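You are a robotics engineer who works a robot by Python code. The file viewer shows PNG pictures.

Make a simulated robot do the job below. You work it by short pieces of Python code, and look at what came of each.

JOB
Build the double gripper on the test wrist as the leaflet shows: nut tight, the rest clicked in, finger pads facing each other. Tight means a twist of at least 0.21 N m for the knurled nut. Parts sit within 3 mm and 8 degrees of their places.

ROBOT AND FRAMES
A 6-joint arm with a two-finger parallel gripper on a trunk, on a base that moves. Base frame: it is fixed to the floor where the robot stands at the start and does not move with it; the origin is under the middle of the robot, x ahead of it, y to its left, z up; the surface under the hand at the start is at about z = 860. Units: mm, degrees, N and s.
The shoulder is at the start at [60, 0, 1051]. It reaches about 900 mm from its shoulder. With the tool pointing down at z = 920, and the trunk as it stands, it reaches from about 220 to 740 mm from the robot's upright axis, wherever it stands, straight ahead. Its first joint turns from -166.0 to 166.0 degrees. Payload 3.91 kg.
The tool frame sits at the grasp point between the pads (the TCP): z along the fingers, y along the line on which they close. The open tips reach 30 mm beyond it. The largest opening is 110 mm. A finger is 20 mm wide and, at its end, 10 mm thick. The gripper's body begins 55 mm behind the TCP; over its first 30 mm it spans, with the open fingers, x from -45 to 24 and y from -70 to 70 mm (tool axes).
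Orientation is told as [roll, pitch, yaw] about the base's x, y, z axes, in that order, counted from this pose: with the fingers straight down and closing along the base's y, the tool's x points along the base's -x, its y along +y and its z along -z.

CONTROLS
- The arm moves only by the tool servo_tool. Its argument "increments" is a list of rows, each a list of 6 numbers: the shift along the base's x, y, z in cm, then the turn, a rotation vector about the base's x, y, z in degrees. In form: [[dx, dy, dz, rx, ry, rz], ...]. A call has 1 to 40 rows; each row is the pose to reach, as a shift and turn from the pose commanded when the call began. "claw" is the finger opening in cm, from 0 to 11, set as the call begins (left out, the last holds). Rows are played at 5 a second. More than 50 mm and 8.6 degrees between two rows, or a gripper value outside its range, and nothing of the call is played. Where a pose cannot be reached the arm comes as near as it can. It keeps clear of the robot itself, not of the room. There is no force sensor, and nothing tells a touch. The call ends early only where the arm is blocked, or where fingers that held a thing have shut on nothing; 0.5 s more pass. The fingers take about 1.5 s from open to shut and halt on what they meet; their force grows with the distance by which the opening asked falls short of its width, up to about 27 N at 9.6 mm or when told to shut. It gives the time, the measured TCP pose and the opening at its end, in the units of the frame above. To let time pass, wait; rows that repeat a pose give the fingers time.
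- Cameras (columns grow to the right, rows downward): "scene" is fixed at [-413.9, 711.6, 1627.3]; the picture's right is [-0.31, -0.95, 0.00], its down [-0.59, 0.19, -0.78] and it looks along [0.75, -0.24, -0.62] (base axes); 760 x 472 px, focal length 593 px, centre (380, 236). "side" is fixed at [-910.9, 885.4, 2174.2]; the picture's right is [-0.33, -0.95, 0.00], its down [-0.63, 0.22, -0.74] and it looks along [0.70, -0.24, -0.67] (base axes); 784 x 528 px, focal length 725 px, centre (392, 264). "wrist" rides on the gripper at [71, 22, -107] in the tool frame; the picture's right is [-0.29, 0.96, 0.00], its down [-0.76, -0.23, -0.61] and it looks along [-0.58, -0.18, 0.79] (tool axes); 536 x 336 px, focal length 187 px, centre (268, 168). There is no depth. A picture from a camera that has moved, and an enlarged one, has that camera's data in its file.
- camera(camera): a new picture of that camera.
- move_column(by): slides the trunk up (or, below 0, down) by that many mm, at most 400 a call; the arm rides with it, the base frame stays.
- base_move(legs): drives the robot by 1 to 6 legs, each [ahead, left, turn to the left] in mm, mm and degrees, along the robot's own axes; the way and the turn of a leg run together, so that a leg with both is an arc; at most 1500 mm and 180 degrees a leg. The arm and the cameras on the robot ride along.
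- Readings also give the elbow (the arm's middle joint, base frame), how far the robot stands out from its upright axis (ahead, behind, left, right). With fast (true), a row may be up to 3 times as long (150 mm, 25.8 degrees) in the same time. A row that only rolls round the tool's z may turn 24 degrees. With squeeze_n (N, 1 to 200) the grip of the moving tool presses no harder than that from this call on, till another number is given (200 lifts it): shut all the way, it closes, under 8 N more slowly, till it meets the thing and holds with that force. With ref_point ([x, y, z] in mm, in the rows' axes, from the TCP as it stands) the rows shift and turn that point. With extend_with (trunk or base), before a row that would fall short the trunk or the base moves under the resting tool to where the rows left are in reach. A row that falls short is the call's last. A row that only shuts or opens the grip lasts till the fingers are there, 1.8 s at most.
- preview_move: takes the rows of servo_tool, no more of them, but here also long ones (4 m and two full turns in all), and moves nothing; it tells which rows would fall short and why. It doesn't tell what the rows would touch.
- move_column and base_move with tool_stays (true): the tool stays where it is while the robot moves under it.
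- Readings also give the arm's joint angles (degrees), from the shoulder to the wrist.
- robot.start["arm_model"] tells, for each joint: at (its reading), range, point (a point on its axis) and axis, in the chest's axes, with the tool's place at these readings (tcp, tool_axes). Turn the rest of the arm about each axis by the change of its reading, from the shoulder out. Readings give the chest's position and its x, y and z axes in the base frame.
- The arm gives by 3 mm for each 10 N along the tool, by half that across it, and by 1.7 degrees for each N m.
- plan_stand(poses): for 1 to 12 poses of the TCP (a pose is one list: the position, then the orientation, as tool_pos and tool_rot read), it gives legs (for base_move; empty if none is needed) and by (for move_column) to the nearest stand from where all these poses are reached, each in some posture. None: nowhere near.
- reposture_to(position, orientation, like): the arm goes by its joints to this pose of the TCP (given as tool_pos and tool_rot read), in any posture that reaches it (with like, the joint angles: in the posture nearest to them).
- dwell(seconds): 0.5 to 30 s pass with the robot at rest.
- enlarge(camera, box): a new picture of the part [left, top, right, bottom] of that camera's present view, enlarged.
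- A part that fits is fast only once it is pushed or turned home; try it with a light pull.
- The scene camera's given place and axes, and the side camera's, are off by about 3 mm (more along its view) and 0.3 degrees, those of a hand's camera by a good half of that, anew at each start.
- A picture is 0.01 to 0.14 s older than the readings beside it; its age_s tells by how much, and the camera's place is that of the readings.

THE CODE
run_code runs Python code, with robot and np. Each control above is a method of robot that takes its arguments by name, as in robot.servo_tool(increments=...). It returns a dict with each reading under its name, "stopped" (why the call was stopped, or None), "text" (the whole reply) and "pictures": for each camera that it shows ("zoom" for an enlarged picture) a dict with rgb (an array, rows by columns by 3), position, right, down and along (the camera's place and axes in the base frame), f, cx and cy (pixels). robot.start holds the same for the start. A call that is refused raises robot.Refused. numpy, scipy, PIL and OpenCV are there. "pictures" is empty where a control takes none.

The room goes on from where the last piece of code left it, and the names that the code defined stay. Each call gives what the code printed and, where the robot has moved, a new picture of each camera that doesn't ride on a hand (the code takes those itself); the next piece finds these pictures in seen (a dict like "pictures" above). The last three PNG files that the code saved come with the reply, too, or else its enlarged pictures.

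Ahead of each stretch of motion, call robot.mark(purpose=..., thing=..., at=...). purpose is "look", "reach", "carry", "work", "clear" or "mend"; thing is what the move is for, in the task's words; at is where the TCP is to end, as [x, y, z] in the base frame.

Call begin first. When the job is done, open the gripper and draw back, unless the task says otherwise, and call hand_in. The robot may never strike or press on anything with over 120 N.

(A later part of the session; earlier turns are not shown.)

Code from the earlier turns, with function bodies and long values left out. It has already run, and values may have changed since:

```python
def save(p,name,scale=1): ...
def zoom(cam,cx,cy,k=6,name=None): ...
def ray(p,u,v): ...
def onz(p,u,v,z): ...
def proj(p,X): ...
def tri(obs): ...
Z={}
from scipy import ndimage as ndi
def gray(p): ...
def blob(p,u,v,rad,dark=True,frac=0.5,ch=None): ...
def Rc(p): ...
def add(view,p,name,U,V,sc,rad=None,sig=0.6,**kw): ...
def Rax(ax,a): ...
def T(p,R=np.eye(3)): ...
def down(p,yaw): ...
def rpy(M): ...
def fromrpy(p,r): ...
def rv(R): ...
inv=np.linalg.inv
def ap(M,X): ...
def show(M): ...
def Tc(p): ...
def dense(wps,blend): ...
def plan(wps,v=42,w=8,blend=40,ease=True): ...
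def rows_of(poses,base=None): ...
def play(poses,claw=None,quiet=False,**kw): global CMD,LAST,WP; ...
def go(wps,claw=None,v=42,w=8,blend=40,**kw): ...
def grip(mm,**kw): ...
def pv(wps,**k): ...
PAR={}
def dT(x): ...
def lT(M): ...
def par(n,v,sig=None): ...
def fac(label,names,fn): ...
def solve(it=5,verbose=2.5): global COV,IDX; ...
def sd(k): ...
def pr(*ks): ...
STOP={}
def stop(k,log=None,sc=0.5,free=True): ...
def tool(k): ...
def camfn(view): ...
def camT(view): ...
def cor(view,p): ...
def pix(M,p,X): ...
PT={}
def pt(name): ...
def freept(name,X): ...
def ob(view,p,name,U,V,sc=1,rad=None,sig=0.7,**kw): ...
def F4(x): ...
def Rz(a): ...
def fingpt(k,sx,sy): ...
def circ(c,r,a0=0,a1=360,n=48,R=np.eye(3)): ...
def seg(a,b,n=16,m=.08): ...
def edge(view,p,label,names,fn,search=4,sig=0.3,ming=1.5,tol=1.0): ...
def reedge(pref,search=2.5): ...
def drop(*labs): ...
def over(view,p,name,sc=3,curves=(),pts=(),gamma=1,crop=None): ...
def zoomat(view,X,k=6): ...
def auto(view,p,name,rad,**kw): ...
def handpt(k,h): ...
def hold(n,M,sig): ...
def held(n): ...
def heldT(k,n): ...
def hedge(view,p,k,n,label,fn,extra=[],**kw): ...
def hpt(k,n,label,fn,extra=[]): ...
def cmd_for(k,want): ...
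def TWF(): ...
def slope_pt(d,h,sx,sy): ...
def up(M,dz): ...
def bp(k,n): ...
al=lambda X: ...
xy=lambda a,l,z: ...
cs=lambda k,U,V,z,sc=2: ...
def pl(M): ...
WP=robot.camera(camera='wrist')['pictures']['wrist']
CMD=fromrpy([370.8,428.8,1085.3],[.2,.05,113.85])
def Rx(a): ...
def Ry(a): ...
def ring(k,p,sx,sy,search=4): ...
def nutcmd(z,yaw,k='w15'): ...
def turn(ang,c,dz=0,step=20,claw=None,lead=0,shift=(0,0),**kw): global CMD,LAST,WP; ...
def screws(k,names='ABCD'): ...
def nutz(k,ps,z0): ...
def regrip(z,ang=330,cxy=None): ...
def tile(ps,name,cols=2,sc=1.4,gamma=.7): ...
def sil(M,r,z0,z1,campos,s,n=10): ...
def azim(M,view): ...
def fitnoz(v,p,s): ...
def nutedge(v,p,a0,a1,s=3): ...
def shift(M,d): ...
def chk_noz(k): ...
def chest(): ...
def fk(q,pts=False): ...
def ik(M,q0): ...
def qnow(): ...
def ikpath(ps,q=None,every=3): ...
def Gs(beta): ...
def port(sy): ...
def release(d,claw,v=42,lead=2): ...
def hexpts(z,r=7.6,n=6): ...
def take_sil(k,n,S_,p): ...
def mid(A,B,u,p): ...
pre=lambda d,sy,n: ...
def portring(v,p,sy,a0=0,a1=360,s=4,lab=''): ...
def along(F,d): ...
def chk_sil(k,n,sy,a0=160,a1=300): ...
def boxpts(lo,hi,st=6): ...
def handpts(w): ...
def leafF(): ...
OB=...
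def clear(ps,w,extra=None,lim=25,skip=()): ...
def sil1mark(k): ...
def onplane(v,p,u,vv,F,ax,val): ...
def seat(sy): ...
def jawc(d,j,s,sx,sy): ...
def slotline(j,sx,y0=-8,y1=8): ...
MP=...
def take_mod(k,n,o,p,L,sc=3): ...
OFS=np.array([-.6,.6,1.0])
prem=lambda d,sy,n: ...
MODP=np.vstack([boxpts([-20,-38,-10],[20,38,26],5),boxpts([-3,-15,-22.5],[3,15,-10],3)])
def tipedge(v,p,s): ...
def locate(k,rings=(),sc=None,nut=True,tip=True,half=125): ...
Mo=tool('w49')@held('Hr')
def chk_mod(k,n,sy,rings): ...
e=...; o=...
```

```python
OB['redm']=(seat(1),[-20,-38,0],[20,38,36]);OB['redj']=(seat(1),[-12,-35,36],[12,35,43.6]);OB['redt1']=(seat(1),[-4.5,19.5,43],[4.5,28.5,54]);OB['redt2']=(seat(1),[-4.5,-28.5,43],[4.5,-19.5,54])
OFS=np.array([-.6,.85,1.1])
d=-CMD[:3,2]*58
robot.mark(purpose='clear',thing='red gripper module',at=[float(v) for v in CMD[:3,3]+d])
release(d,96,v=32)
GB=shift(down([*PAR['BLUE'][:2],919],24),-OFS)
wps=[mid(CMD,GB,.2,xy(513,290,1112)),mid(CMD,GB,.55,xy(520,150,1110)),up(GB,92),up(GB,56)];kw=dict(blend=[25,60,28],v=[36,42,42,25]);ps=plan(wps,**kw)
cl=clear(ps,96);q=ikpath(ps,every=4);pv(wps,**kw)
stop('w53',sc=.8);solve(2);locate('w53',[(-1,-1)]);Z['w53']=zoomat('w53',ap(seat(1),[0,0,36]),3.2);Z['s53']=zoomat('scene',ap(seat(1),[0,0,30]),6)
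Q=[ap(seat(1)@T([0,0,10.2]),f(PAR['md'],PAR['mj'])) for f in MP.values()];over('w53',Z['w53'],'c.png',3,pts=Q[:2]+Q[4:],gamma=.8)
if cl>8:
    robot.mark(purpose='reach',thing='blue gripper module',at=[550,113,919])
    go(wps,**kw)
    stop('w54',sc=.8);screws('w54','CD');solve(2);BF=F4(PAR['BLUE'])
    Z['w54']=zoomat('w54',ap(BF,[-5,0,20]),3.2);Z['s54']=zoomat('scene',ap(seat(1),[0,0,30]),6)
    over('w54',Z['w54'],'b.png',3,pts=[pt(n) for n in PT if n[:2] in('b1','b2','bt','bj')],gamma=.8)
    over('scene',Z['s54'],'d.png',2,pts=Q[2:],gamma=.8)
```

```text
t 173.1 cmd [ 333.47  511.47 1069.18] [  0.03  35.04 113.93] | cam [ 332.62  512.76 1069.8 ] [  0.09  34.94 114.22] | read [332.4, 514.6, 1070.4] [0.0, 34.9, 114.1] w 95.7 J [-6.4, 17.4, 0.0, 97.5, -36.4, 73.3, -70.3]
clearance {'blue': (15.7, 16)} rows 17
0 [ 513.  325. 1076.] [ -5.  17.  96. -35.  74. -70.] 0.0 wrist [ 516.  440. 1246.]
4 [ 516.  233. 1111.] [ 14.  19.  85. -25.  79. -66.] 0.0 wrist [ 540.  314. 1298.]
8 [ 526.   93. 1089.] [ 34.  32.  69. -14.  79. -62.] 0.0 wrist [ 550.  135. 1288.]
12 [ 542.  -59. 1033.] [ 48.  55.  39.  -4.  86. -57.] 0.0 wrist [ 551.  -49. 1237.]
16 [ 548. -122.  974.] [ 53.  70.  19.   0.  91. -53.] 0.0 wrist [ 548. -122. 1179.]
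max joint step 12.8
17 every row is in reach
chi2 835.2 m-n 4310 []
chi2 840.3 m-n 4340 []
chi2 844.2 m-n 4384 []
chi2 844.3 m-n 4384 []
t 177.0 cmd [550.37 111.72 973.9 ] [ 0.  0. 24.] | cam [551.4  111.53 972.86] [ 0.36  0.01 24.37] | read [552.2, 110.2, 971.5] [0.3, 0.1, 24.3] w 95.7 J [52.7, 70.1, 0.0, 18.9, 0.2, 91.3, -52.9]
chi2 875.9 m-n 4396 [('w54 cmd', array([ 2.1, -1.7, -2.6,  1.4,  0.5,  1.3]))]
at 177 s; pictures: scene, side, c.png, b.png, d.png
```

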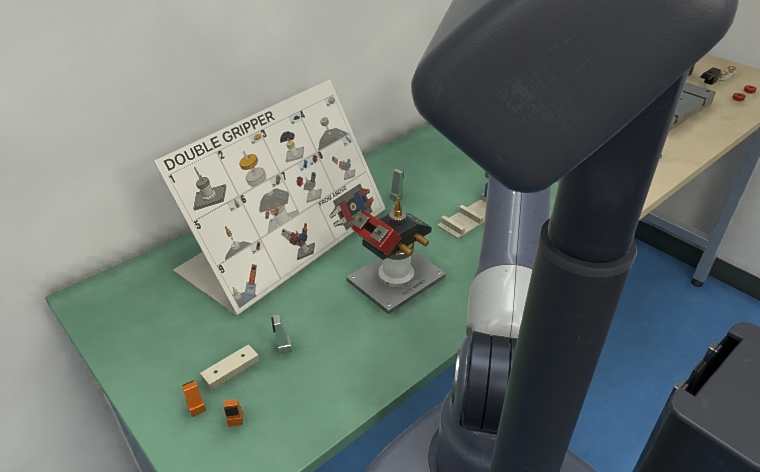

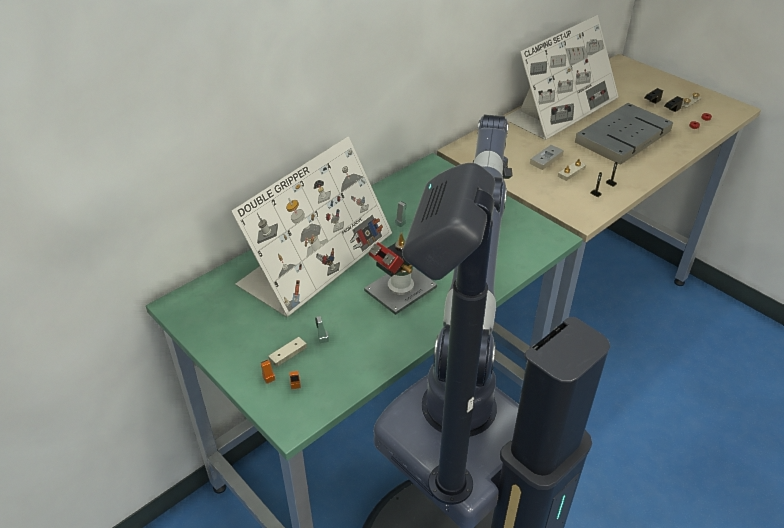

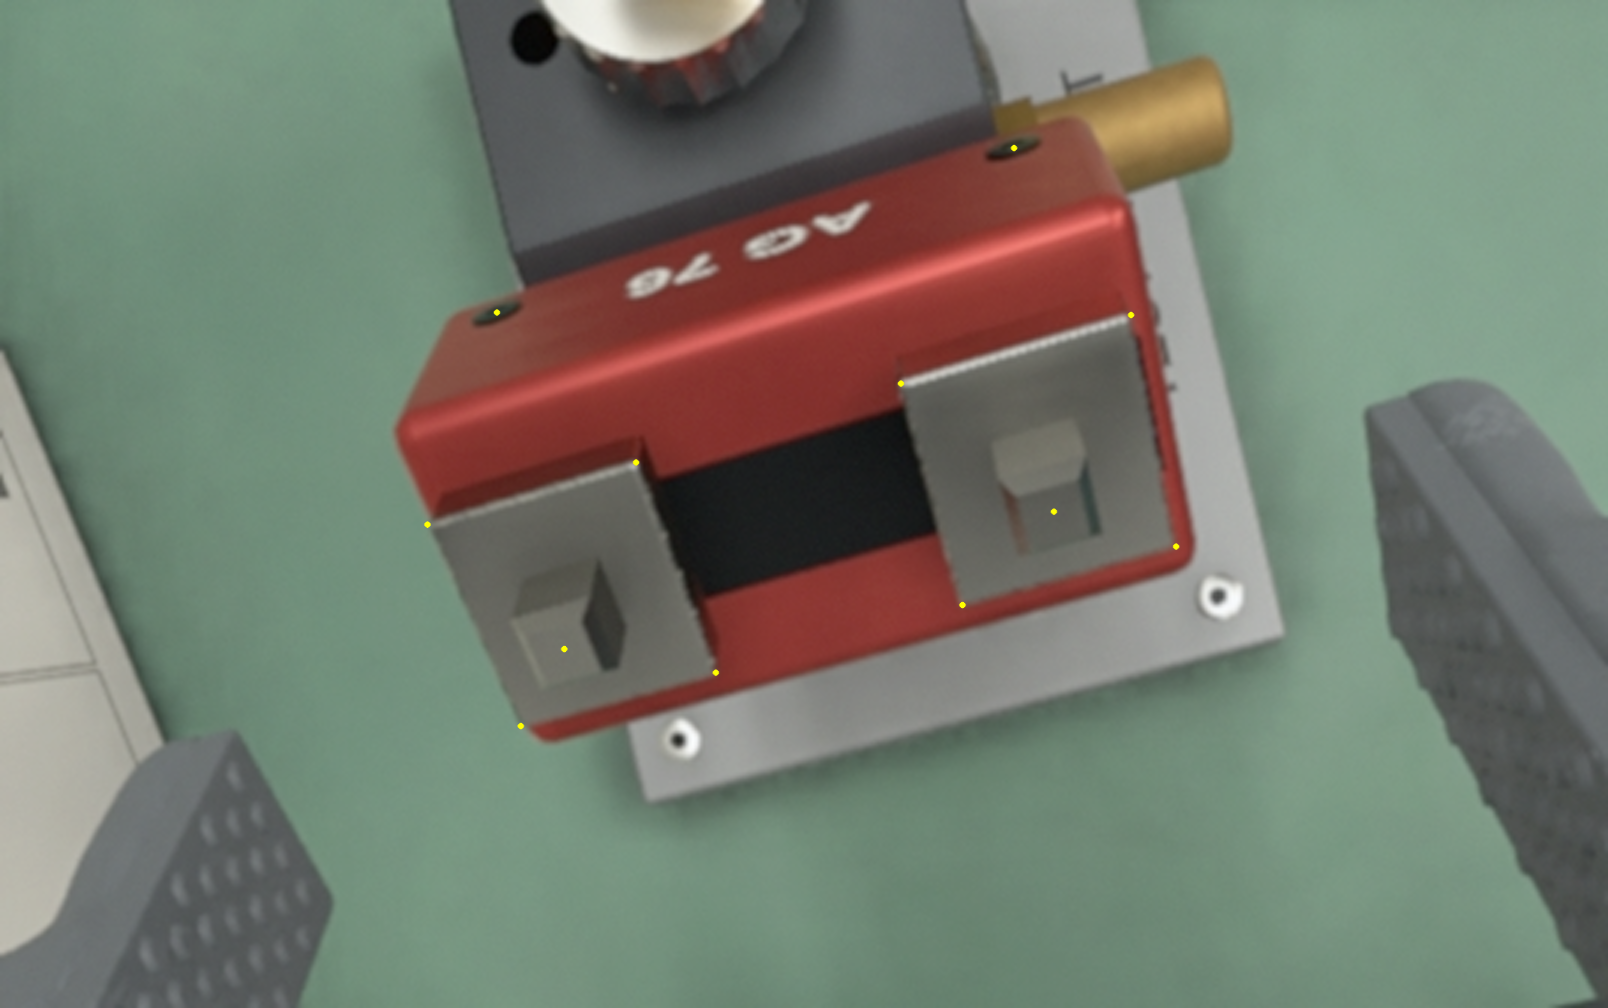

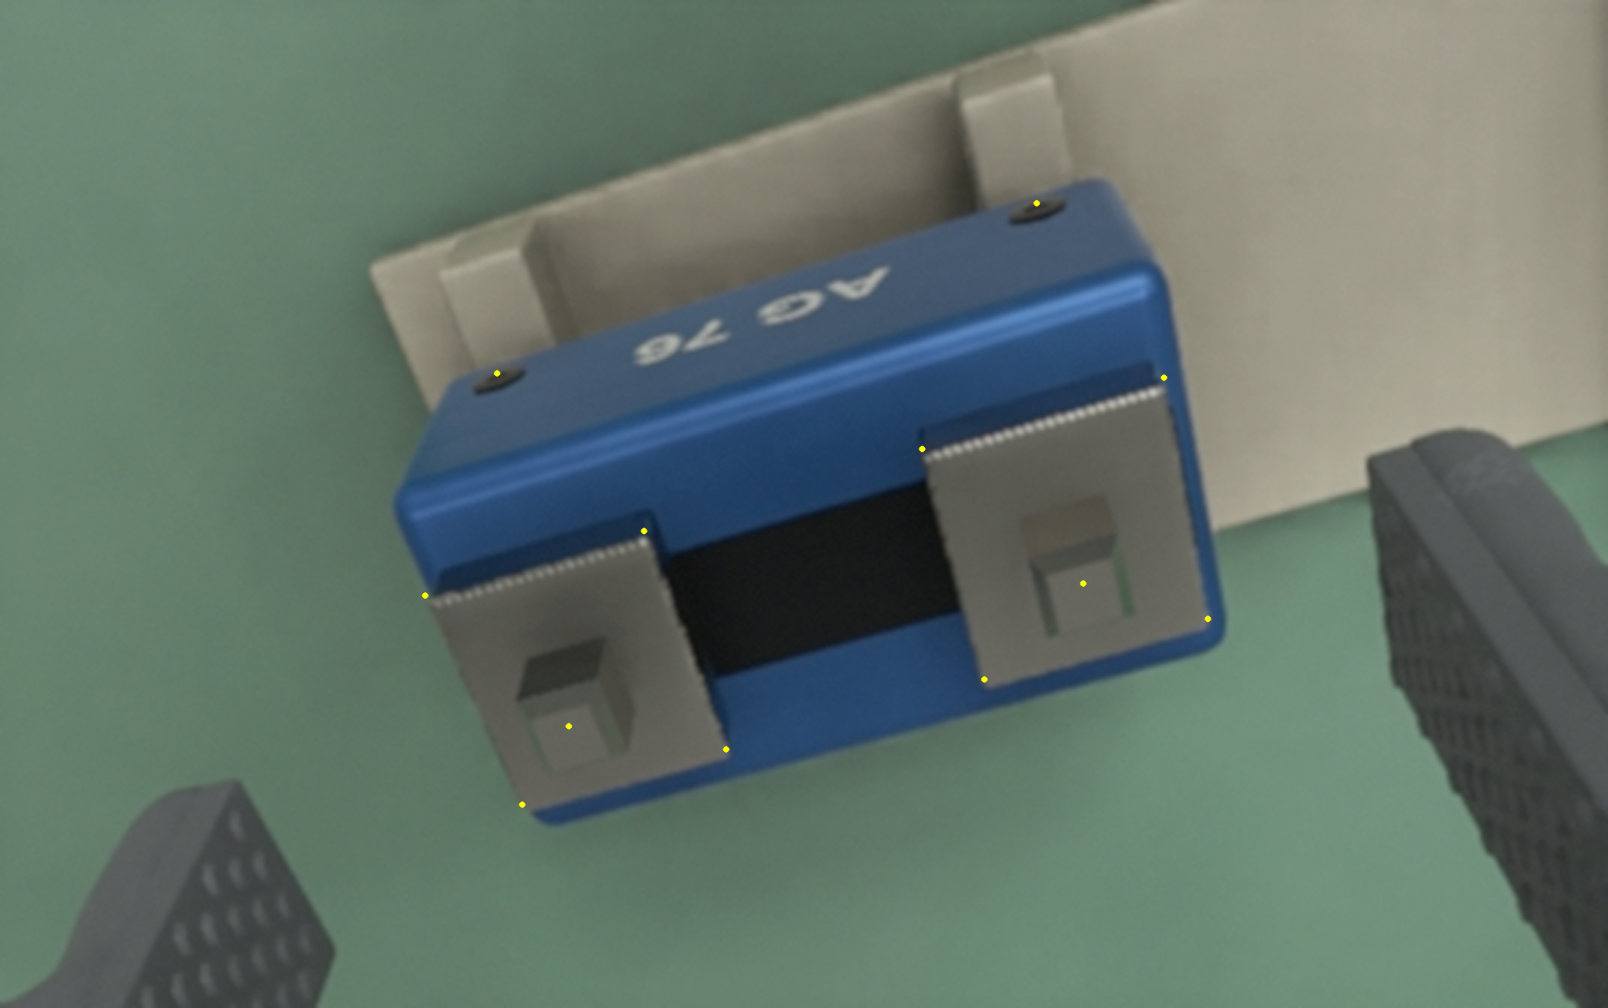

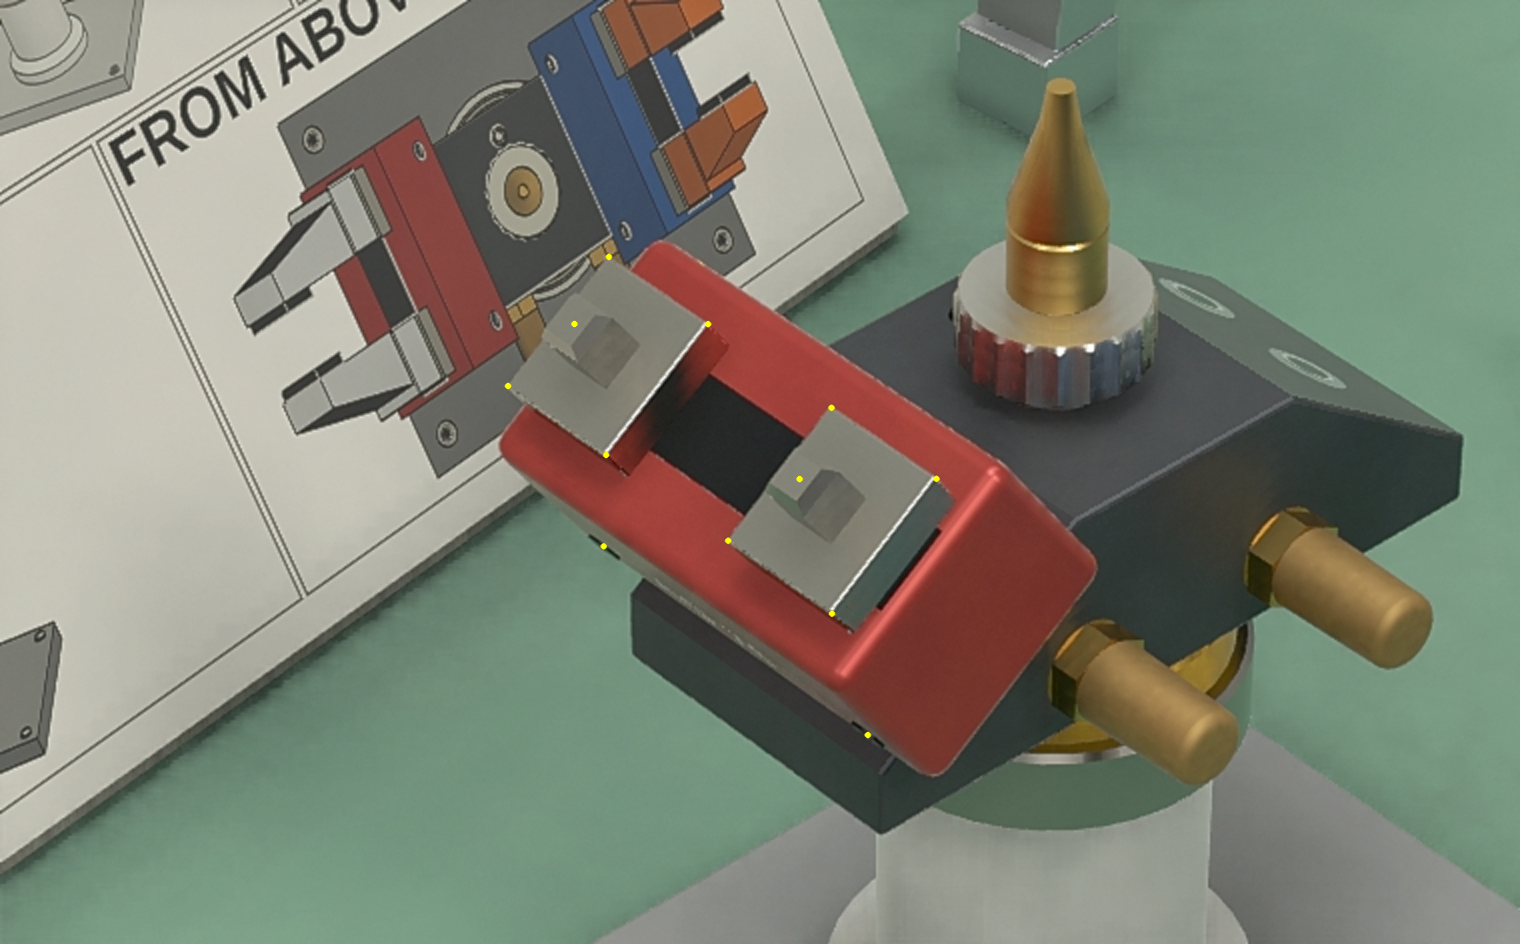

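```python
drop('w54 cmd')
par('BLUE2',PAR['BLUE'],[1,1,.05,.4])
for a,f in MP.items(): PT['bb'+a]=(['BLUE2','md','mj'],lambda x,d,j,f=f:ap(F4(x),f(d,j)))
for a,U,V in[('1',1037,210),('2',499,380),('j1,-1,1',1165,386),('j1,-1,-1',922,457),('j1,1,-1',987,688),('j1,1,1',1210,626),('j-1,-1,1',648,538),('j-1,-1,-1',430,603),('j-1,1,1',730,757)]: ob('w54',Z['w54'],'bb'+a,U,V,3,sig=.5 if len(a)==1 else 1)
for n,U,V in[('A',679,740),('B',1218,596)]: ob('w53',Z['w53'],n,U,V,3,6)
solve(2);pr('BLUE2','w54')
o=tool('w54')[:3,3]-CMD[:3,3];print(o)
tg=shift(down([*PAR['BLUE2'][:2],919],24),-(.6*o+.4*OFS))
go([up(tg,45),tg],v=18,blend=8)
grip(0)
stop('w55',sc=1.5);solve(2);BF=F4(PAR['BLUE2'])
Z['w55']=zoom('wrist',268,148,2.6)
over('w55',Z['w55'],'b.png',3,[ap(BF,slotline(PAR['mj'],s)) for s in(1,-1)],pts=[pt(n) for n in PT if n[:2]=='bb' and n[2] not in'34'],gamma=.8)
```

```text
chi2 857.3 m-n 4412 []
BLUE2 [550.61 112.54 888.76  24.11] +- [0.43 0.42 0.05 0.15]
w54 [-0.98 -1.31  1.38 -0.29  0.06 -0.3 ] +- [0.4  0.4  0.33 0.07 0.07 0.07]
[ 1.43 -0.8  -1.38]
t 179.0 cmd [550.   112.68 919.39] [ 0.  0. 24.] | cam [549.24 114.44 921.75] [ 0.32 -0.05 24.32] | read [549.6, 114.7, 922.8] [0.3, 0.1, 24.3] w 95.7 J [52.5, 71.2, 0.0, 25.3, 0.2, 83.6, -52.8]
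t 180.2 cmd [550.   112.68 919.39] [ 0.  0. 24.] | cam [549.38 114.45 922.94] [ 0.38  0.09 24.1 ] | read [549.9, 114.3, 922.7] [0.3, 0.1, 24.0] w 75.7 J [52.5, 71.4, 0.0, 24.9, 0.2, 83.9, -52.5]
chi2 861.8 m-n 4424 [('w24 cam', array([ 0.3, -1. , -2.5, -0.6,  0. , -0.2]))]
at 180 s; pictures: scene, side, b.png
```

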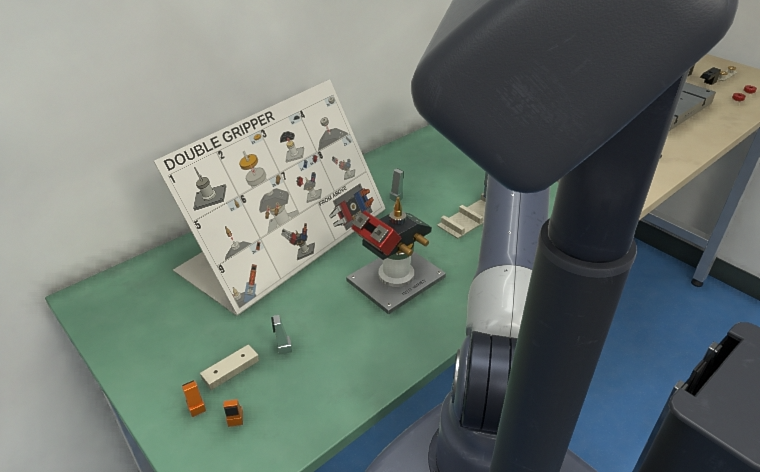

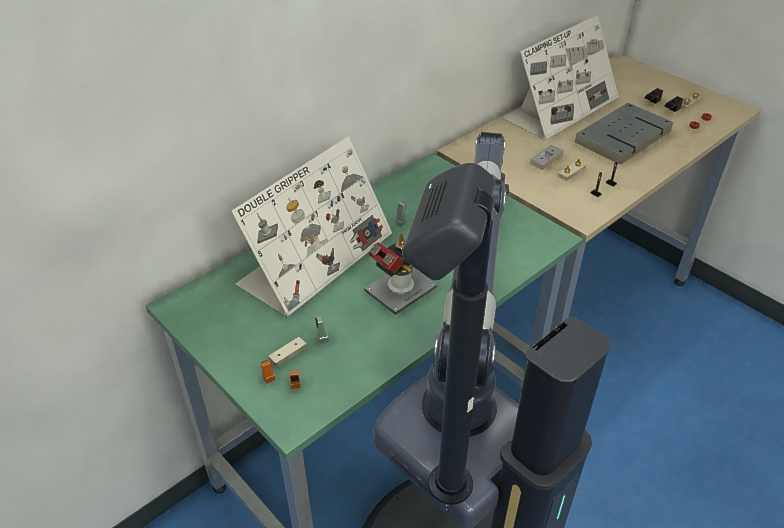

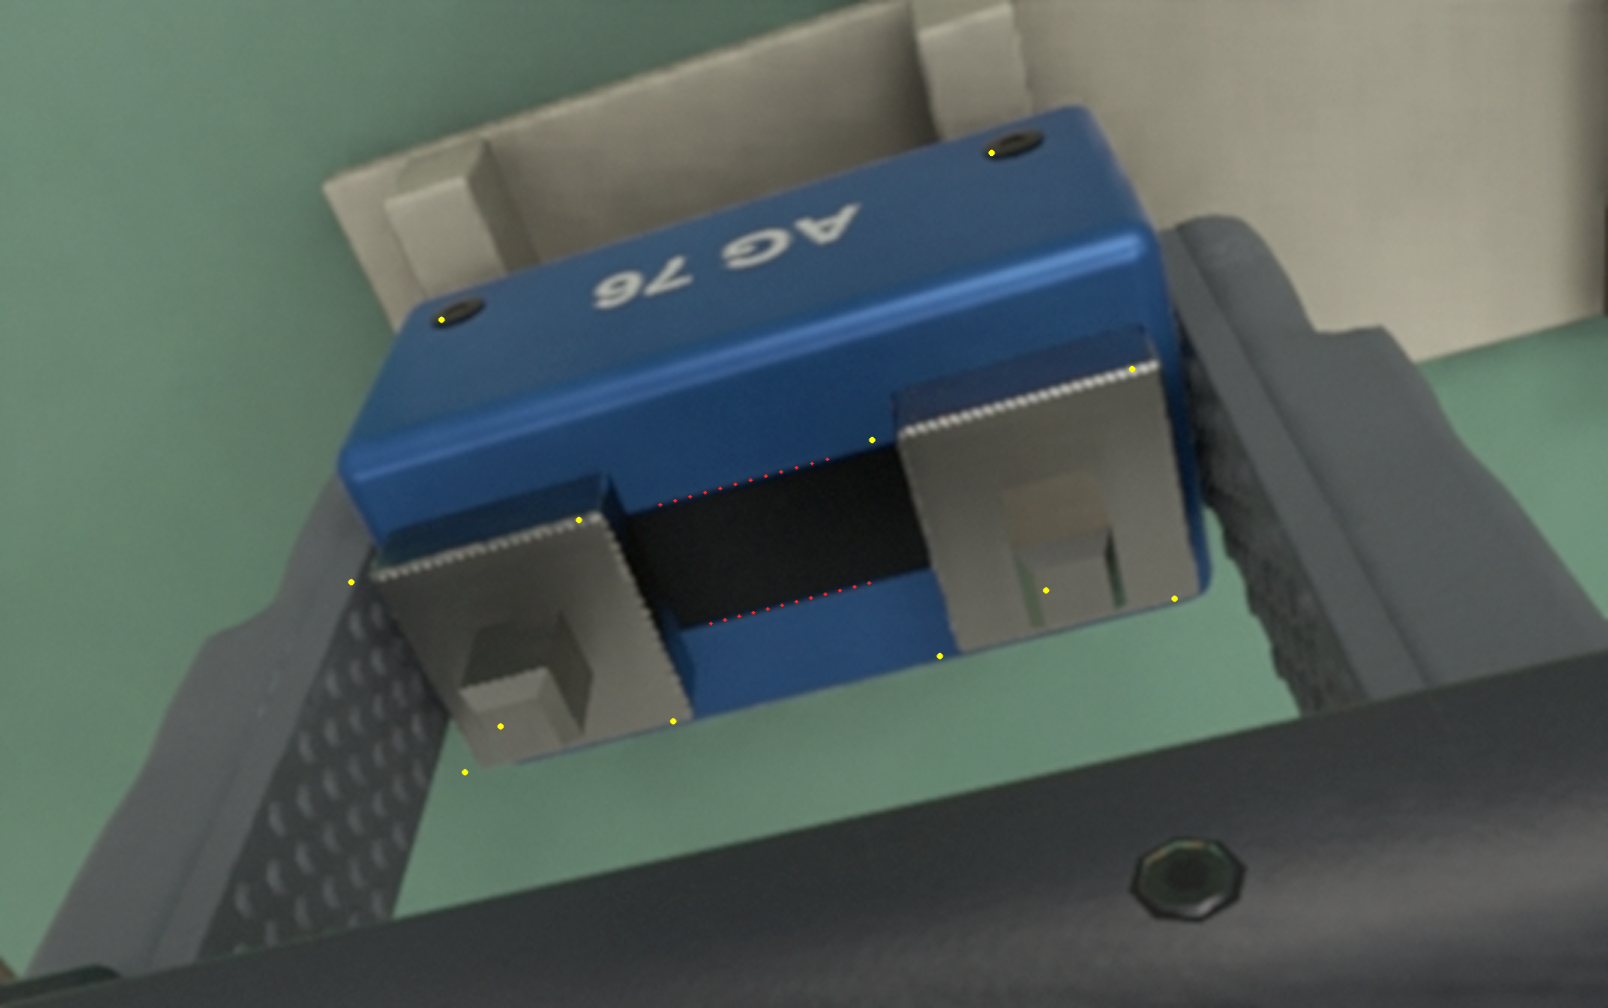

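```python
import inspect
r=take_mod('w55','Hu','BLUE2',Z['w55'],[('1',1013,143.5),('2',457,313),('j1,-1,1',1160,364),('j1,-1,-1',897,434),('j-1,-1,1',600,515),('j-1,-1,-1',370,578),('j1,1,-1',962,652),('j-1,1,1',693,716)])
print(r)
show(held('Hu'))
show(CMD)
```

```text
chi2 867.4 m-n 4449 [('w24 cam', array([ 0.3, -1. , -2.5, -0.6,  0. , -0.2]))]
chi2 867.9 m-n 4473 [('w24 cam', array([ 0.3, -1. , -2.5, -0.6,  0. , -0.2]))]
[-0.32 -0.04 -3.59 -0.23  0.12  0.1 ]
None
at 180 s; pictures: none, as the robot has not moved
```

```python
OB.pop('blue',None)
A=prem(50,-1,'Hu');B=prem(19,-1,'Hu')
print(show(CMD),show(A),show(B), al(CMD[:3,3]),al(A[:3,3]),al(B[:3,3]))
c=al(CMD[:3,3]);a=al(A[:3,3])
W1=up(CMD,40)
W2=mid(CMD,A,.25,xy(c[0]-25,c[1]+30,1030))
W3=mid(CMD,A,.85,xy(a[0]+8,a[1]-55,a[2]+22))
wps=[W1,W2,W3,A,B]
ps=plan(wps,v=[25,42,42,35,22],w=8,blend=40)
clear(ps,76,ap(held('Hu'),MODP));ikpath(ps);pv(wps,v=[25,42,42,35,22])
print(OB.keys())
```

```text
[550.   112.68 919.39] [ 0.  0. 24.] [ 412.2   334.57 1060.52] [  0.16  34.88 -66.13] [ 404.97  350.81 1035.13] [  0.16  34.88 -66.13] [ 548.28 -120.77  919.39] [ 512.65  137.99 1060.52] [ 512.65  155.77 1035.13]
clearance {'table': (7.4, 0), 'blockc': (19.4, 17), 'blockR': (6.6, 17), 'blockb': (16.8, 17), 'nut': (20.6, 17), 'sil2': (24.6, 17)} rows 18
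0 [ 548. -121.  929.] [ 53.  71.  25.   0.  84. -52.] 0.0 wrist [ 548. -121. 1134.]
3 [ 538. -108.  989.] [ 53.  68.  21.  -0.  95. -43.] 0.0 wrist [ 547. -119. 1193.]
6 [ 523.  -64. 1037.] [ 52.  64.  22.   2. 108. -21.] 0.0 wrist [ 546. -104. 1237.]
9 [ 522.    4. 1059.] [ 50.  56.  34.   8. 110.   3.] 0.0 wrist [ 547.  -67. 1249.]
12 [ 520.   71. 1076.] [ 48.  49.  46.  17. 109.  27.] 0.0 wrist [ 535.  -29. 1255.]
15 [ 513.  144. 1052.] [46. 41. 66. 24. 99. 43.] 0.0 wrist [ 512.   26. 1220.]
17 [ 513.  156. 1035.] [45. 41. 69. 24. 95. 42.] 0.0 wrist [ 512.   39. 1203.]
max joint step 8.2
18 every row is in reach
dict_keys(['table', 'leaflet', 'post', 'blockc', 'blockL', 'blockR', 'blockb', 'nut', 'nozzle', 'sil1', 'g1', 'g2', 'o1', 'o2', 'sil2', 'redm', 'redj', 'redt1', 'redt2'])
at 180 s; pictures: scene, side
```

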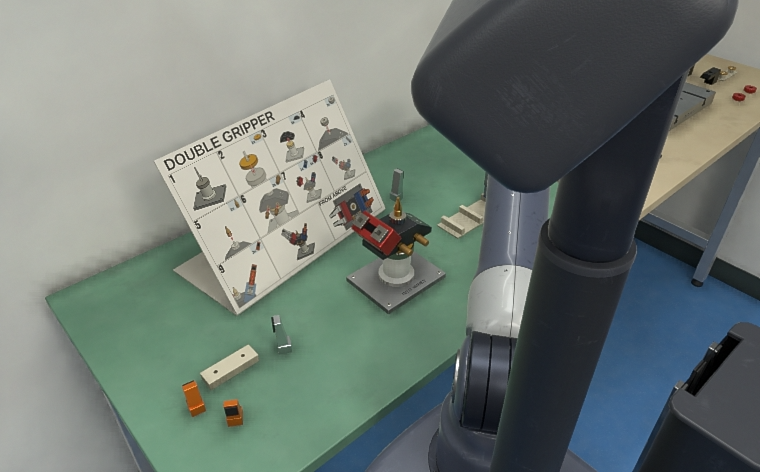

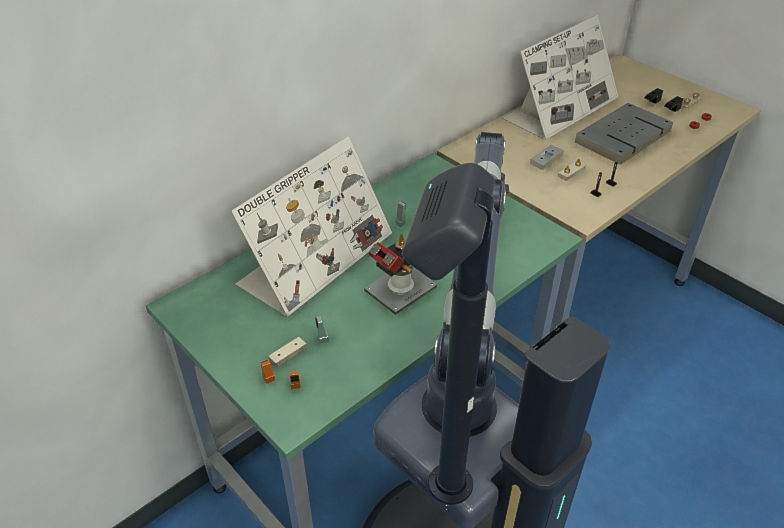

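```python
robot.mark(purpose='carry',thing='blue gripper module',at=list(prem(0,-1,'Hu')[:3,3]))
play(ps)
stop('w56')
e,o=chk_mod('w56','Hu',-1,[])
save(WP,'a.png',2)
```

```text
t 185.0 cmd [ 404.97  350.81 1035.13] [  0.16  34.88 -66.13] | cam [ 404.74  350.15 1036.18] [  0.16  34.97 -66.02] | read [404.7, 351.7, 1038.5] [0.1, 35.0, -66.0] w 75.6 J [45.1, 40.7, 0.0, 68.8, 24.2, 96.1, 42.2]
chi2 881.0 m-n 4485 []
chi2 899.1 m-n 4515 []
chi2 892.0 m-n 4535 []
chi2 892.3 m-n 4535 [('w56 cam', array([-1. , -2.6, -1.2,  0.6, -0.1, -0.4]))]
in seat [-0.33 -0.42 19.73 -0.14  0.13  0.08] off [-1.67 -0.52  1.06]
at 185 s; pictures: scene, side, b.png, a.png
```

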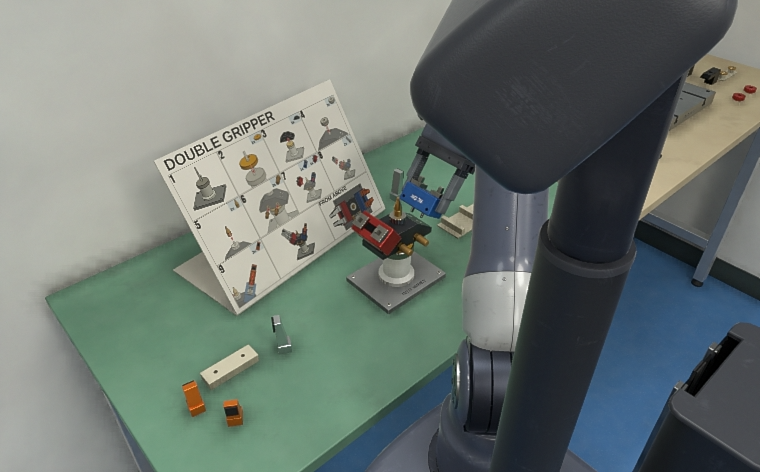

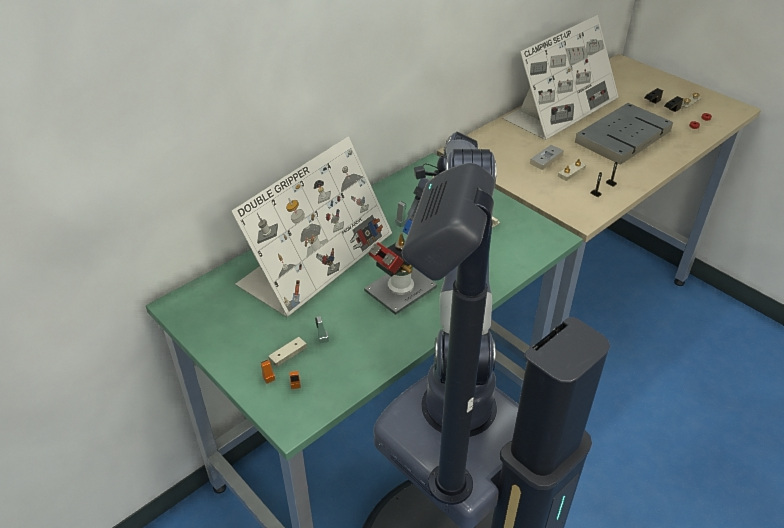

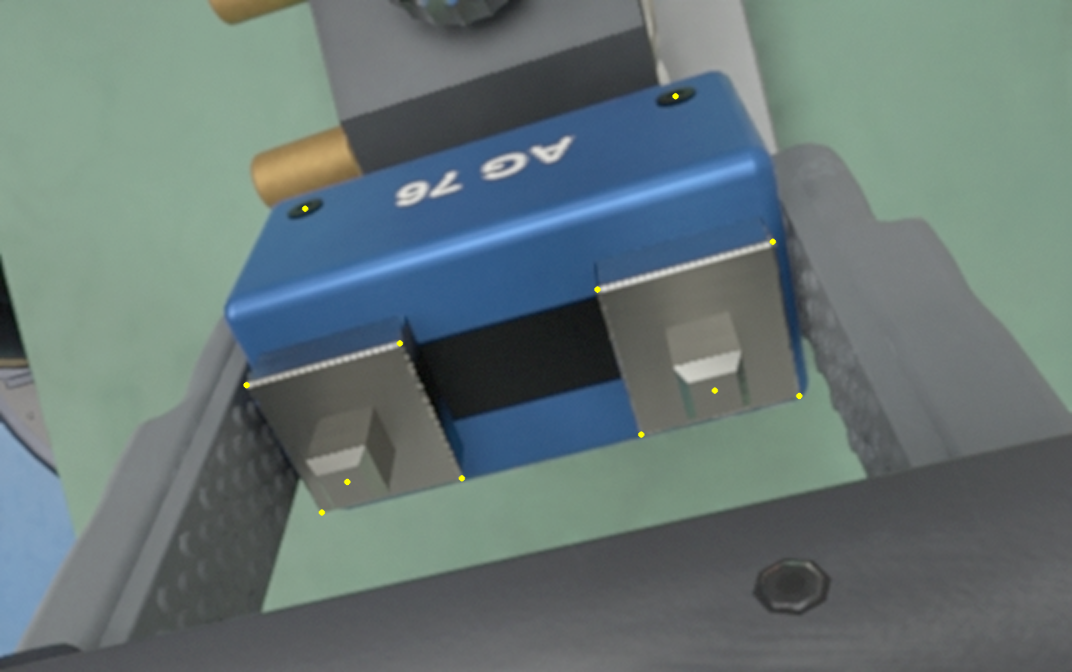

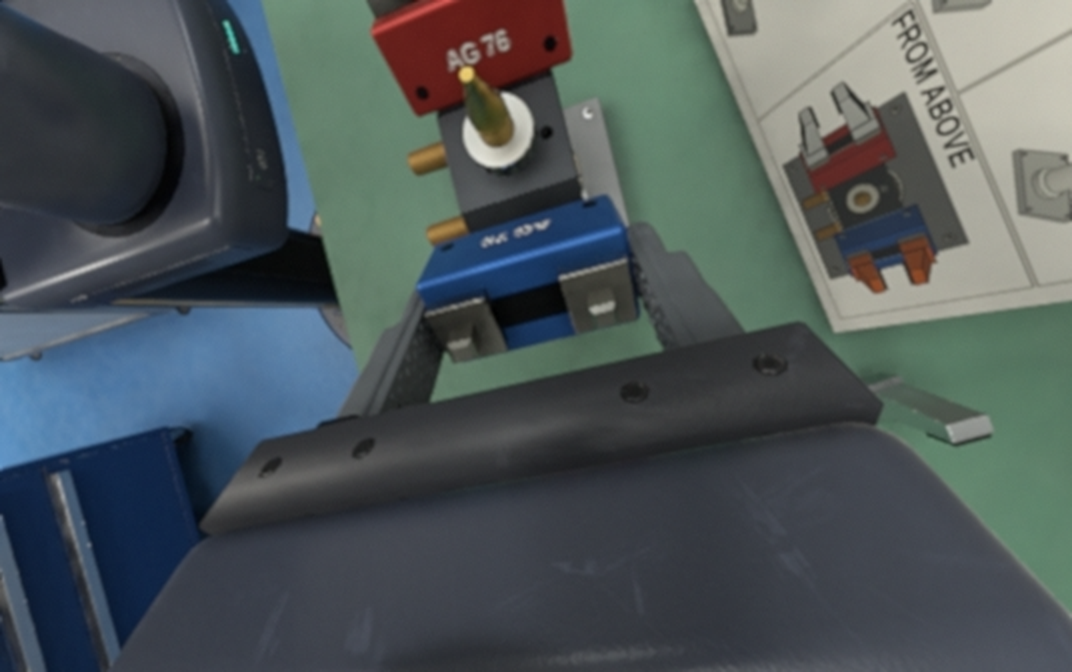

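```python
Z['w56_g']=zoom('wrist',468,205,5)
go([along(seat(-1),[0.25,0.33,-(e[2]-7.5)])],v=5)
stop('w57')
e,o=chk_mod('w57','Hu',-1,[])
Z['w57_g']=zoom('wrist',475,205,5)
save(zoom('scene',405,220,5),'a.png',1.5)
```

```text
t 186.4 cmd [ 402.51  357.17 1024.97] [  0.16  34.88 -66.13] | cam [ 402.05  358.46 1025.89] [  0.17  35.31 -66.  ] | read [401.5, 358.9, 1026.1] [0.0, 35.2, -66.0] w 75.6 J [44.5, 41.0, 0.0, 70.6, 24.5, 94.2, 41.8]
chi2 896.0 m-n 4547 []
chi2 903.7 m-n 4577 []
chi2 900.8 m-n 4597 []
chi2 900.9 m-n 4597 [('w24 cam', array([ 0.3, -0.9, -2.5, -0.6,  0. , -0.2])), ('w56 cam', array([-0.9, -2.7, -1.1,  0.7, -0.1, -0.4]))]
in seat [ 0.13  0.1   6.36 -0.18  0.35  0.1 ] off [-1.35 -0.3  -0.08]
at 186 s; pictures: scene, side, b.png, a.png
```

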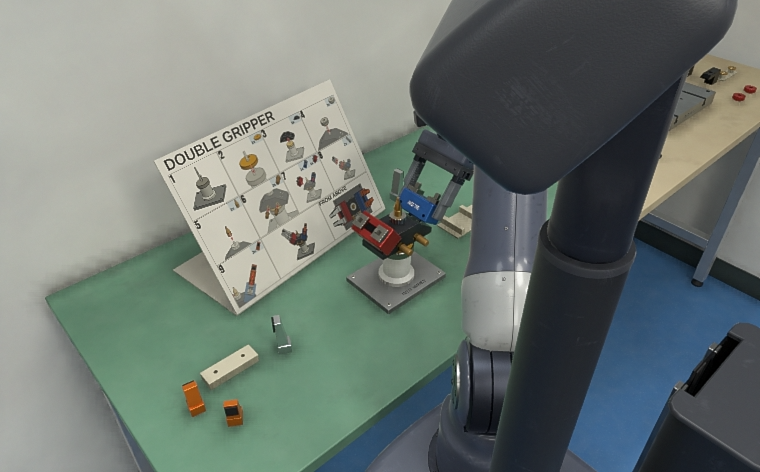

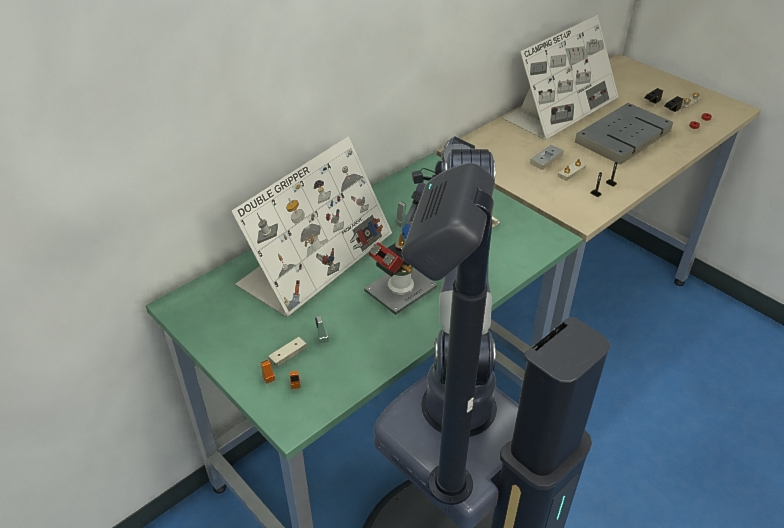

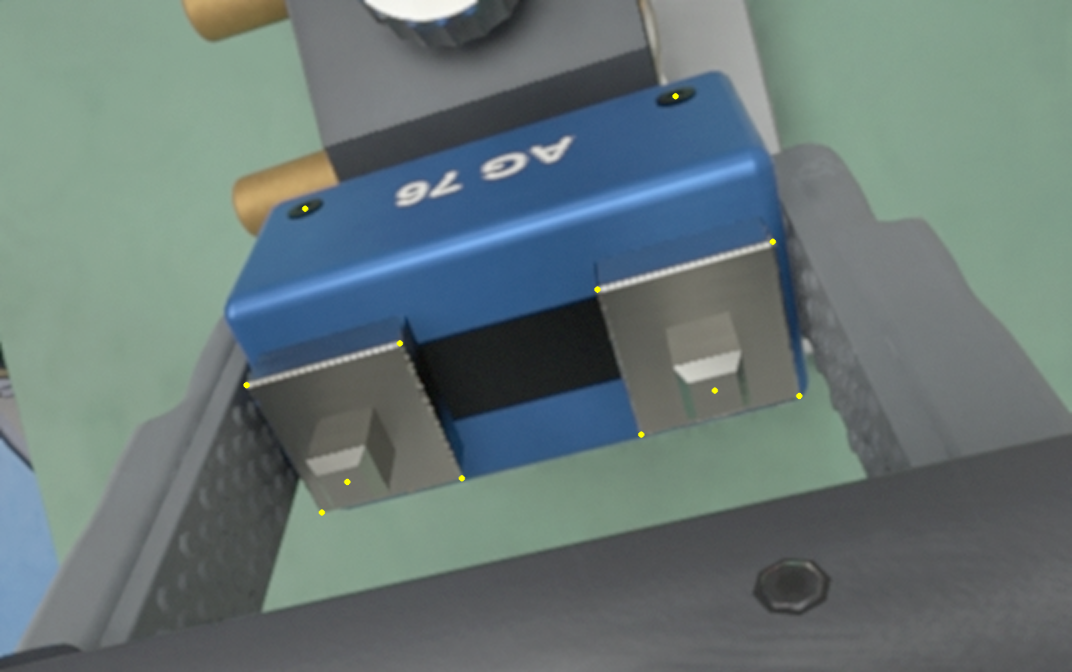

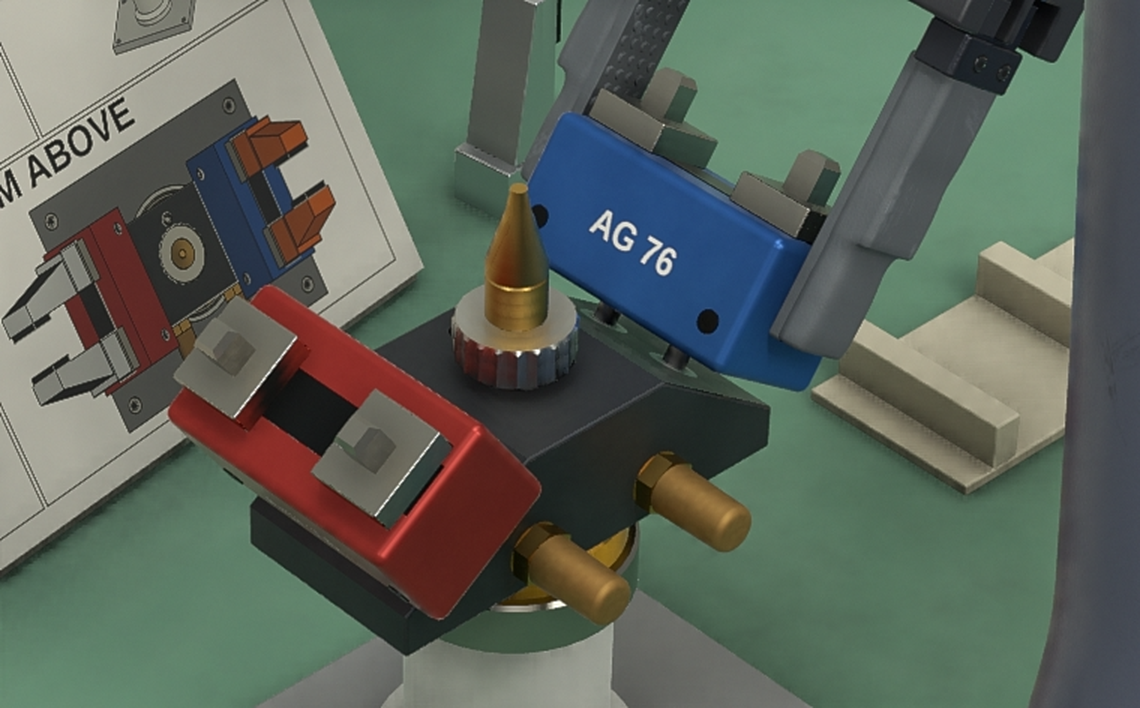

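```python
tg=along(seat(-1),[-0.05,-0.05,-(e[2]+6.5)])
robot.mark(purpose='work',thing='blue gripper module',at=list(tg[:3,3]))
go([tg],v=4)
stop('w58')
e,o=chk_mod('w58','Hu',-1,[])
save(zoom('scene',405,220,5),'a.png',1.5)
```

```text
t 187.8 cmd [ 399.44  363.92 1014.47] [  0.16  34.88 -66.13] | cam [ 399.91  361.01 1020.36] [  0.24  35.16 -66.  ] | read [399.5, 362.0, 1019.8] [0.2, 35.1, -66.0] w 75.6 J [44.2, 40.9, 0.0, 71.7, 24.6, 93.0, 41.7]
chi2 907.5 m-n 4609 []
chi2 915.6 m-n 4639 []
chi2 911.1 m-n 4659 []
chi2 911.2 m-n 4659 [('w24 cam', array([ 0.3, -0.9, -2.5, -0.6,  0. , -0.2])), ('w56 cam', array([-0.9, -2.6, -1. ,  0.7, -0.2, -0.4]))]
in seat [-0.08 -0.09 -0.24 -0.03  0.26  0.1 ] off [-1.54 -0.54  6.18]
at 188 s; pictures: scene, side, b.png, a.png
```

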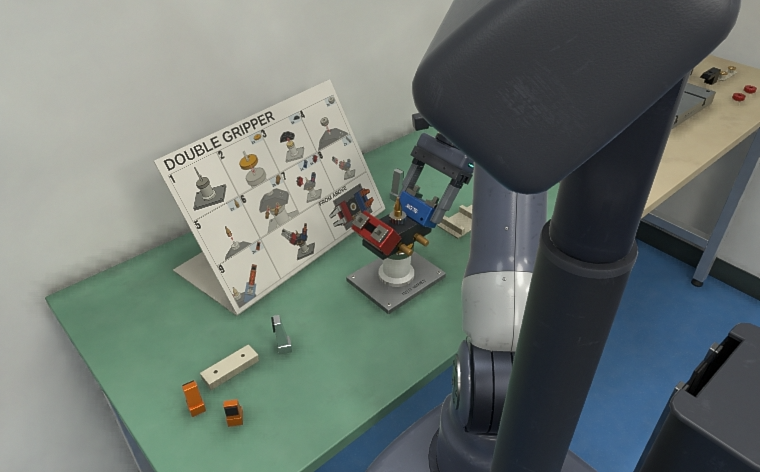

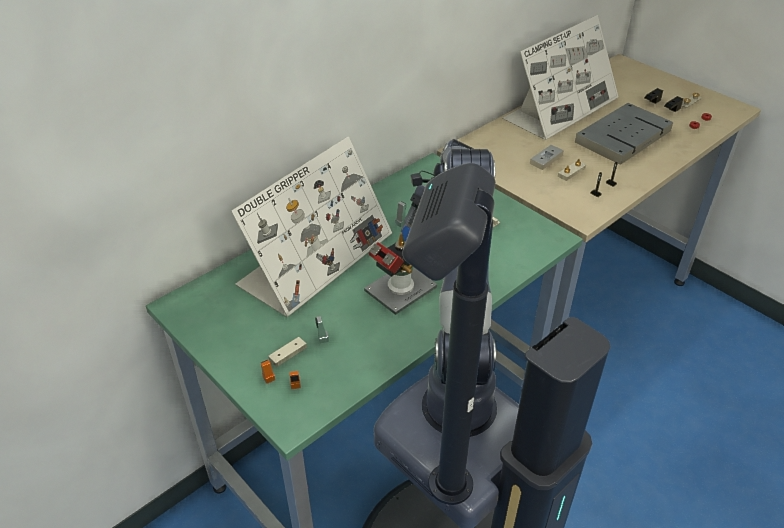

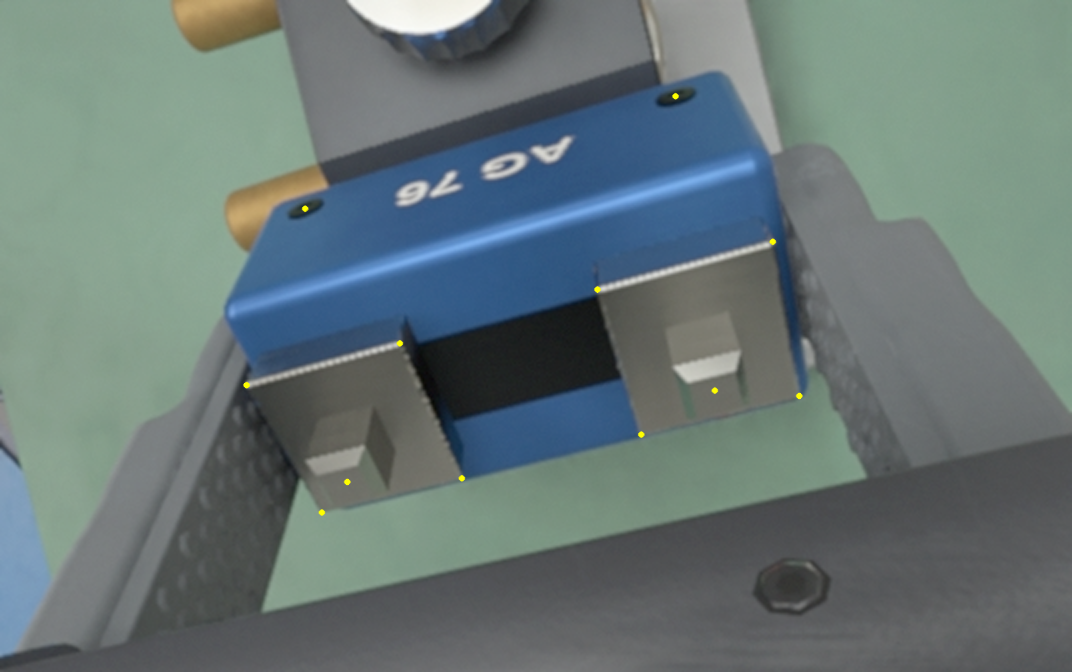

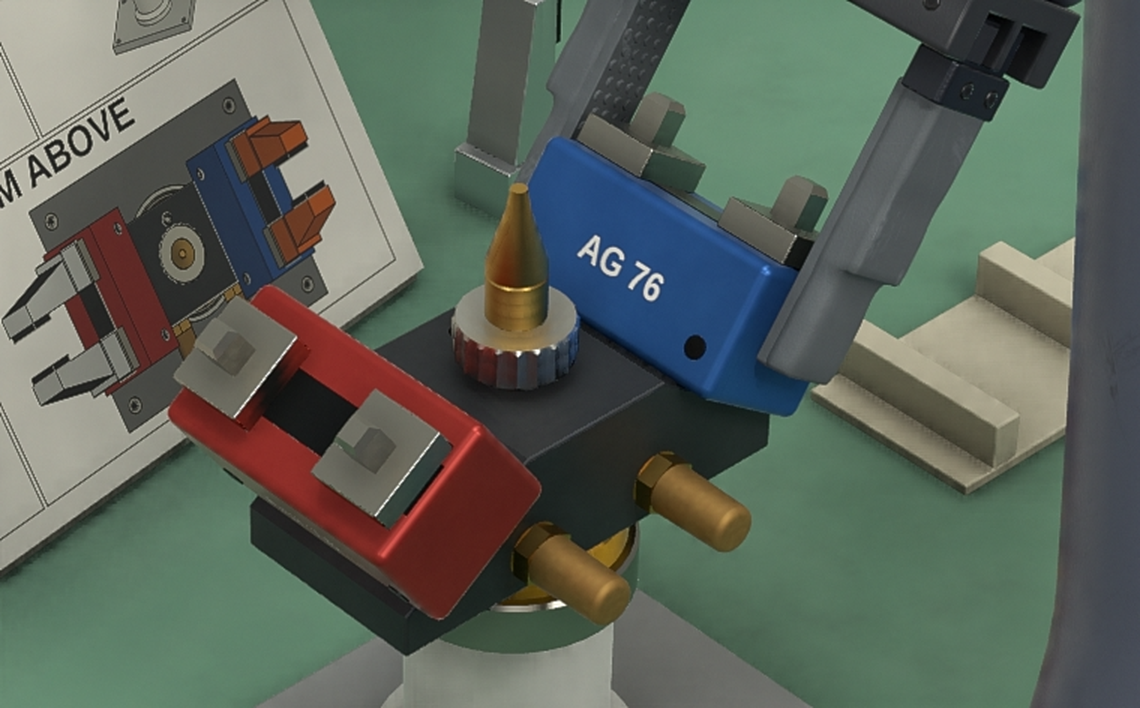

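```python
tg=along(seat(-1),[0,0,o[2]+2.2])
robot.mark(purpose='work',thing='blue gripper module',at=list(tg[:3,3]))
go([tg],v=4)
stop('w59')
e,o=chk_mod('w59','Hu',-1,[])
save(zoom('scene',405,220,5),'a.png',1.5)
```

```text
t 188.8 cmd [ 401.4   359.54 1021.33] [  0.16  34.88 -66.13] | cam [ 399.97  360.97 1020.37] [  0.21  35.15 -66.03] | read [399.5, 362.1, 1019.8] [0.2, 35.1, -66.0] w 75.6 J [44.3, 40.8, 0.0, 71.7, 24.6, 93.1, 41.6]
chi2 916.8 m-n 4671 []
chi2 922.3 m-n 4701 []
chi2 919.4 m-n 4721 []
chi2 919.4 m-n 4721 [('w56 cam', array([-0.9, -2.6, -0.9,  0.7, -0.2, -0.4]))]
in seat [-0.06 -0.08 -0.22 -0.04  0.25  0.08] off [-1.51 -0.52 -2.19]
at 189 s; pictures: scene, side, b.png, a.png
```

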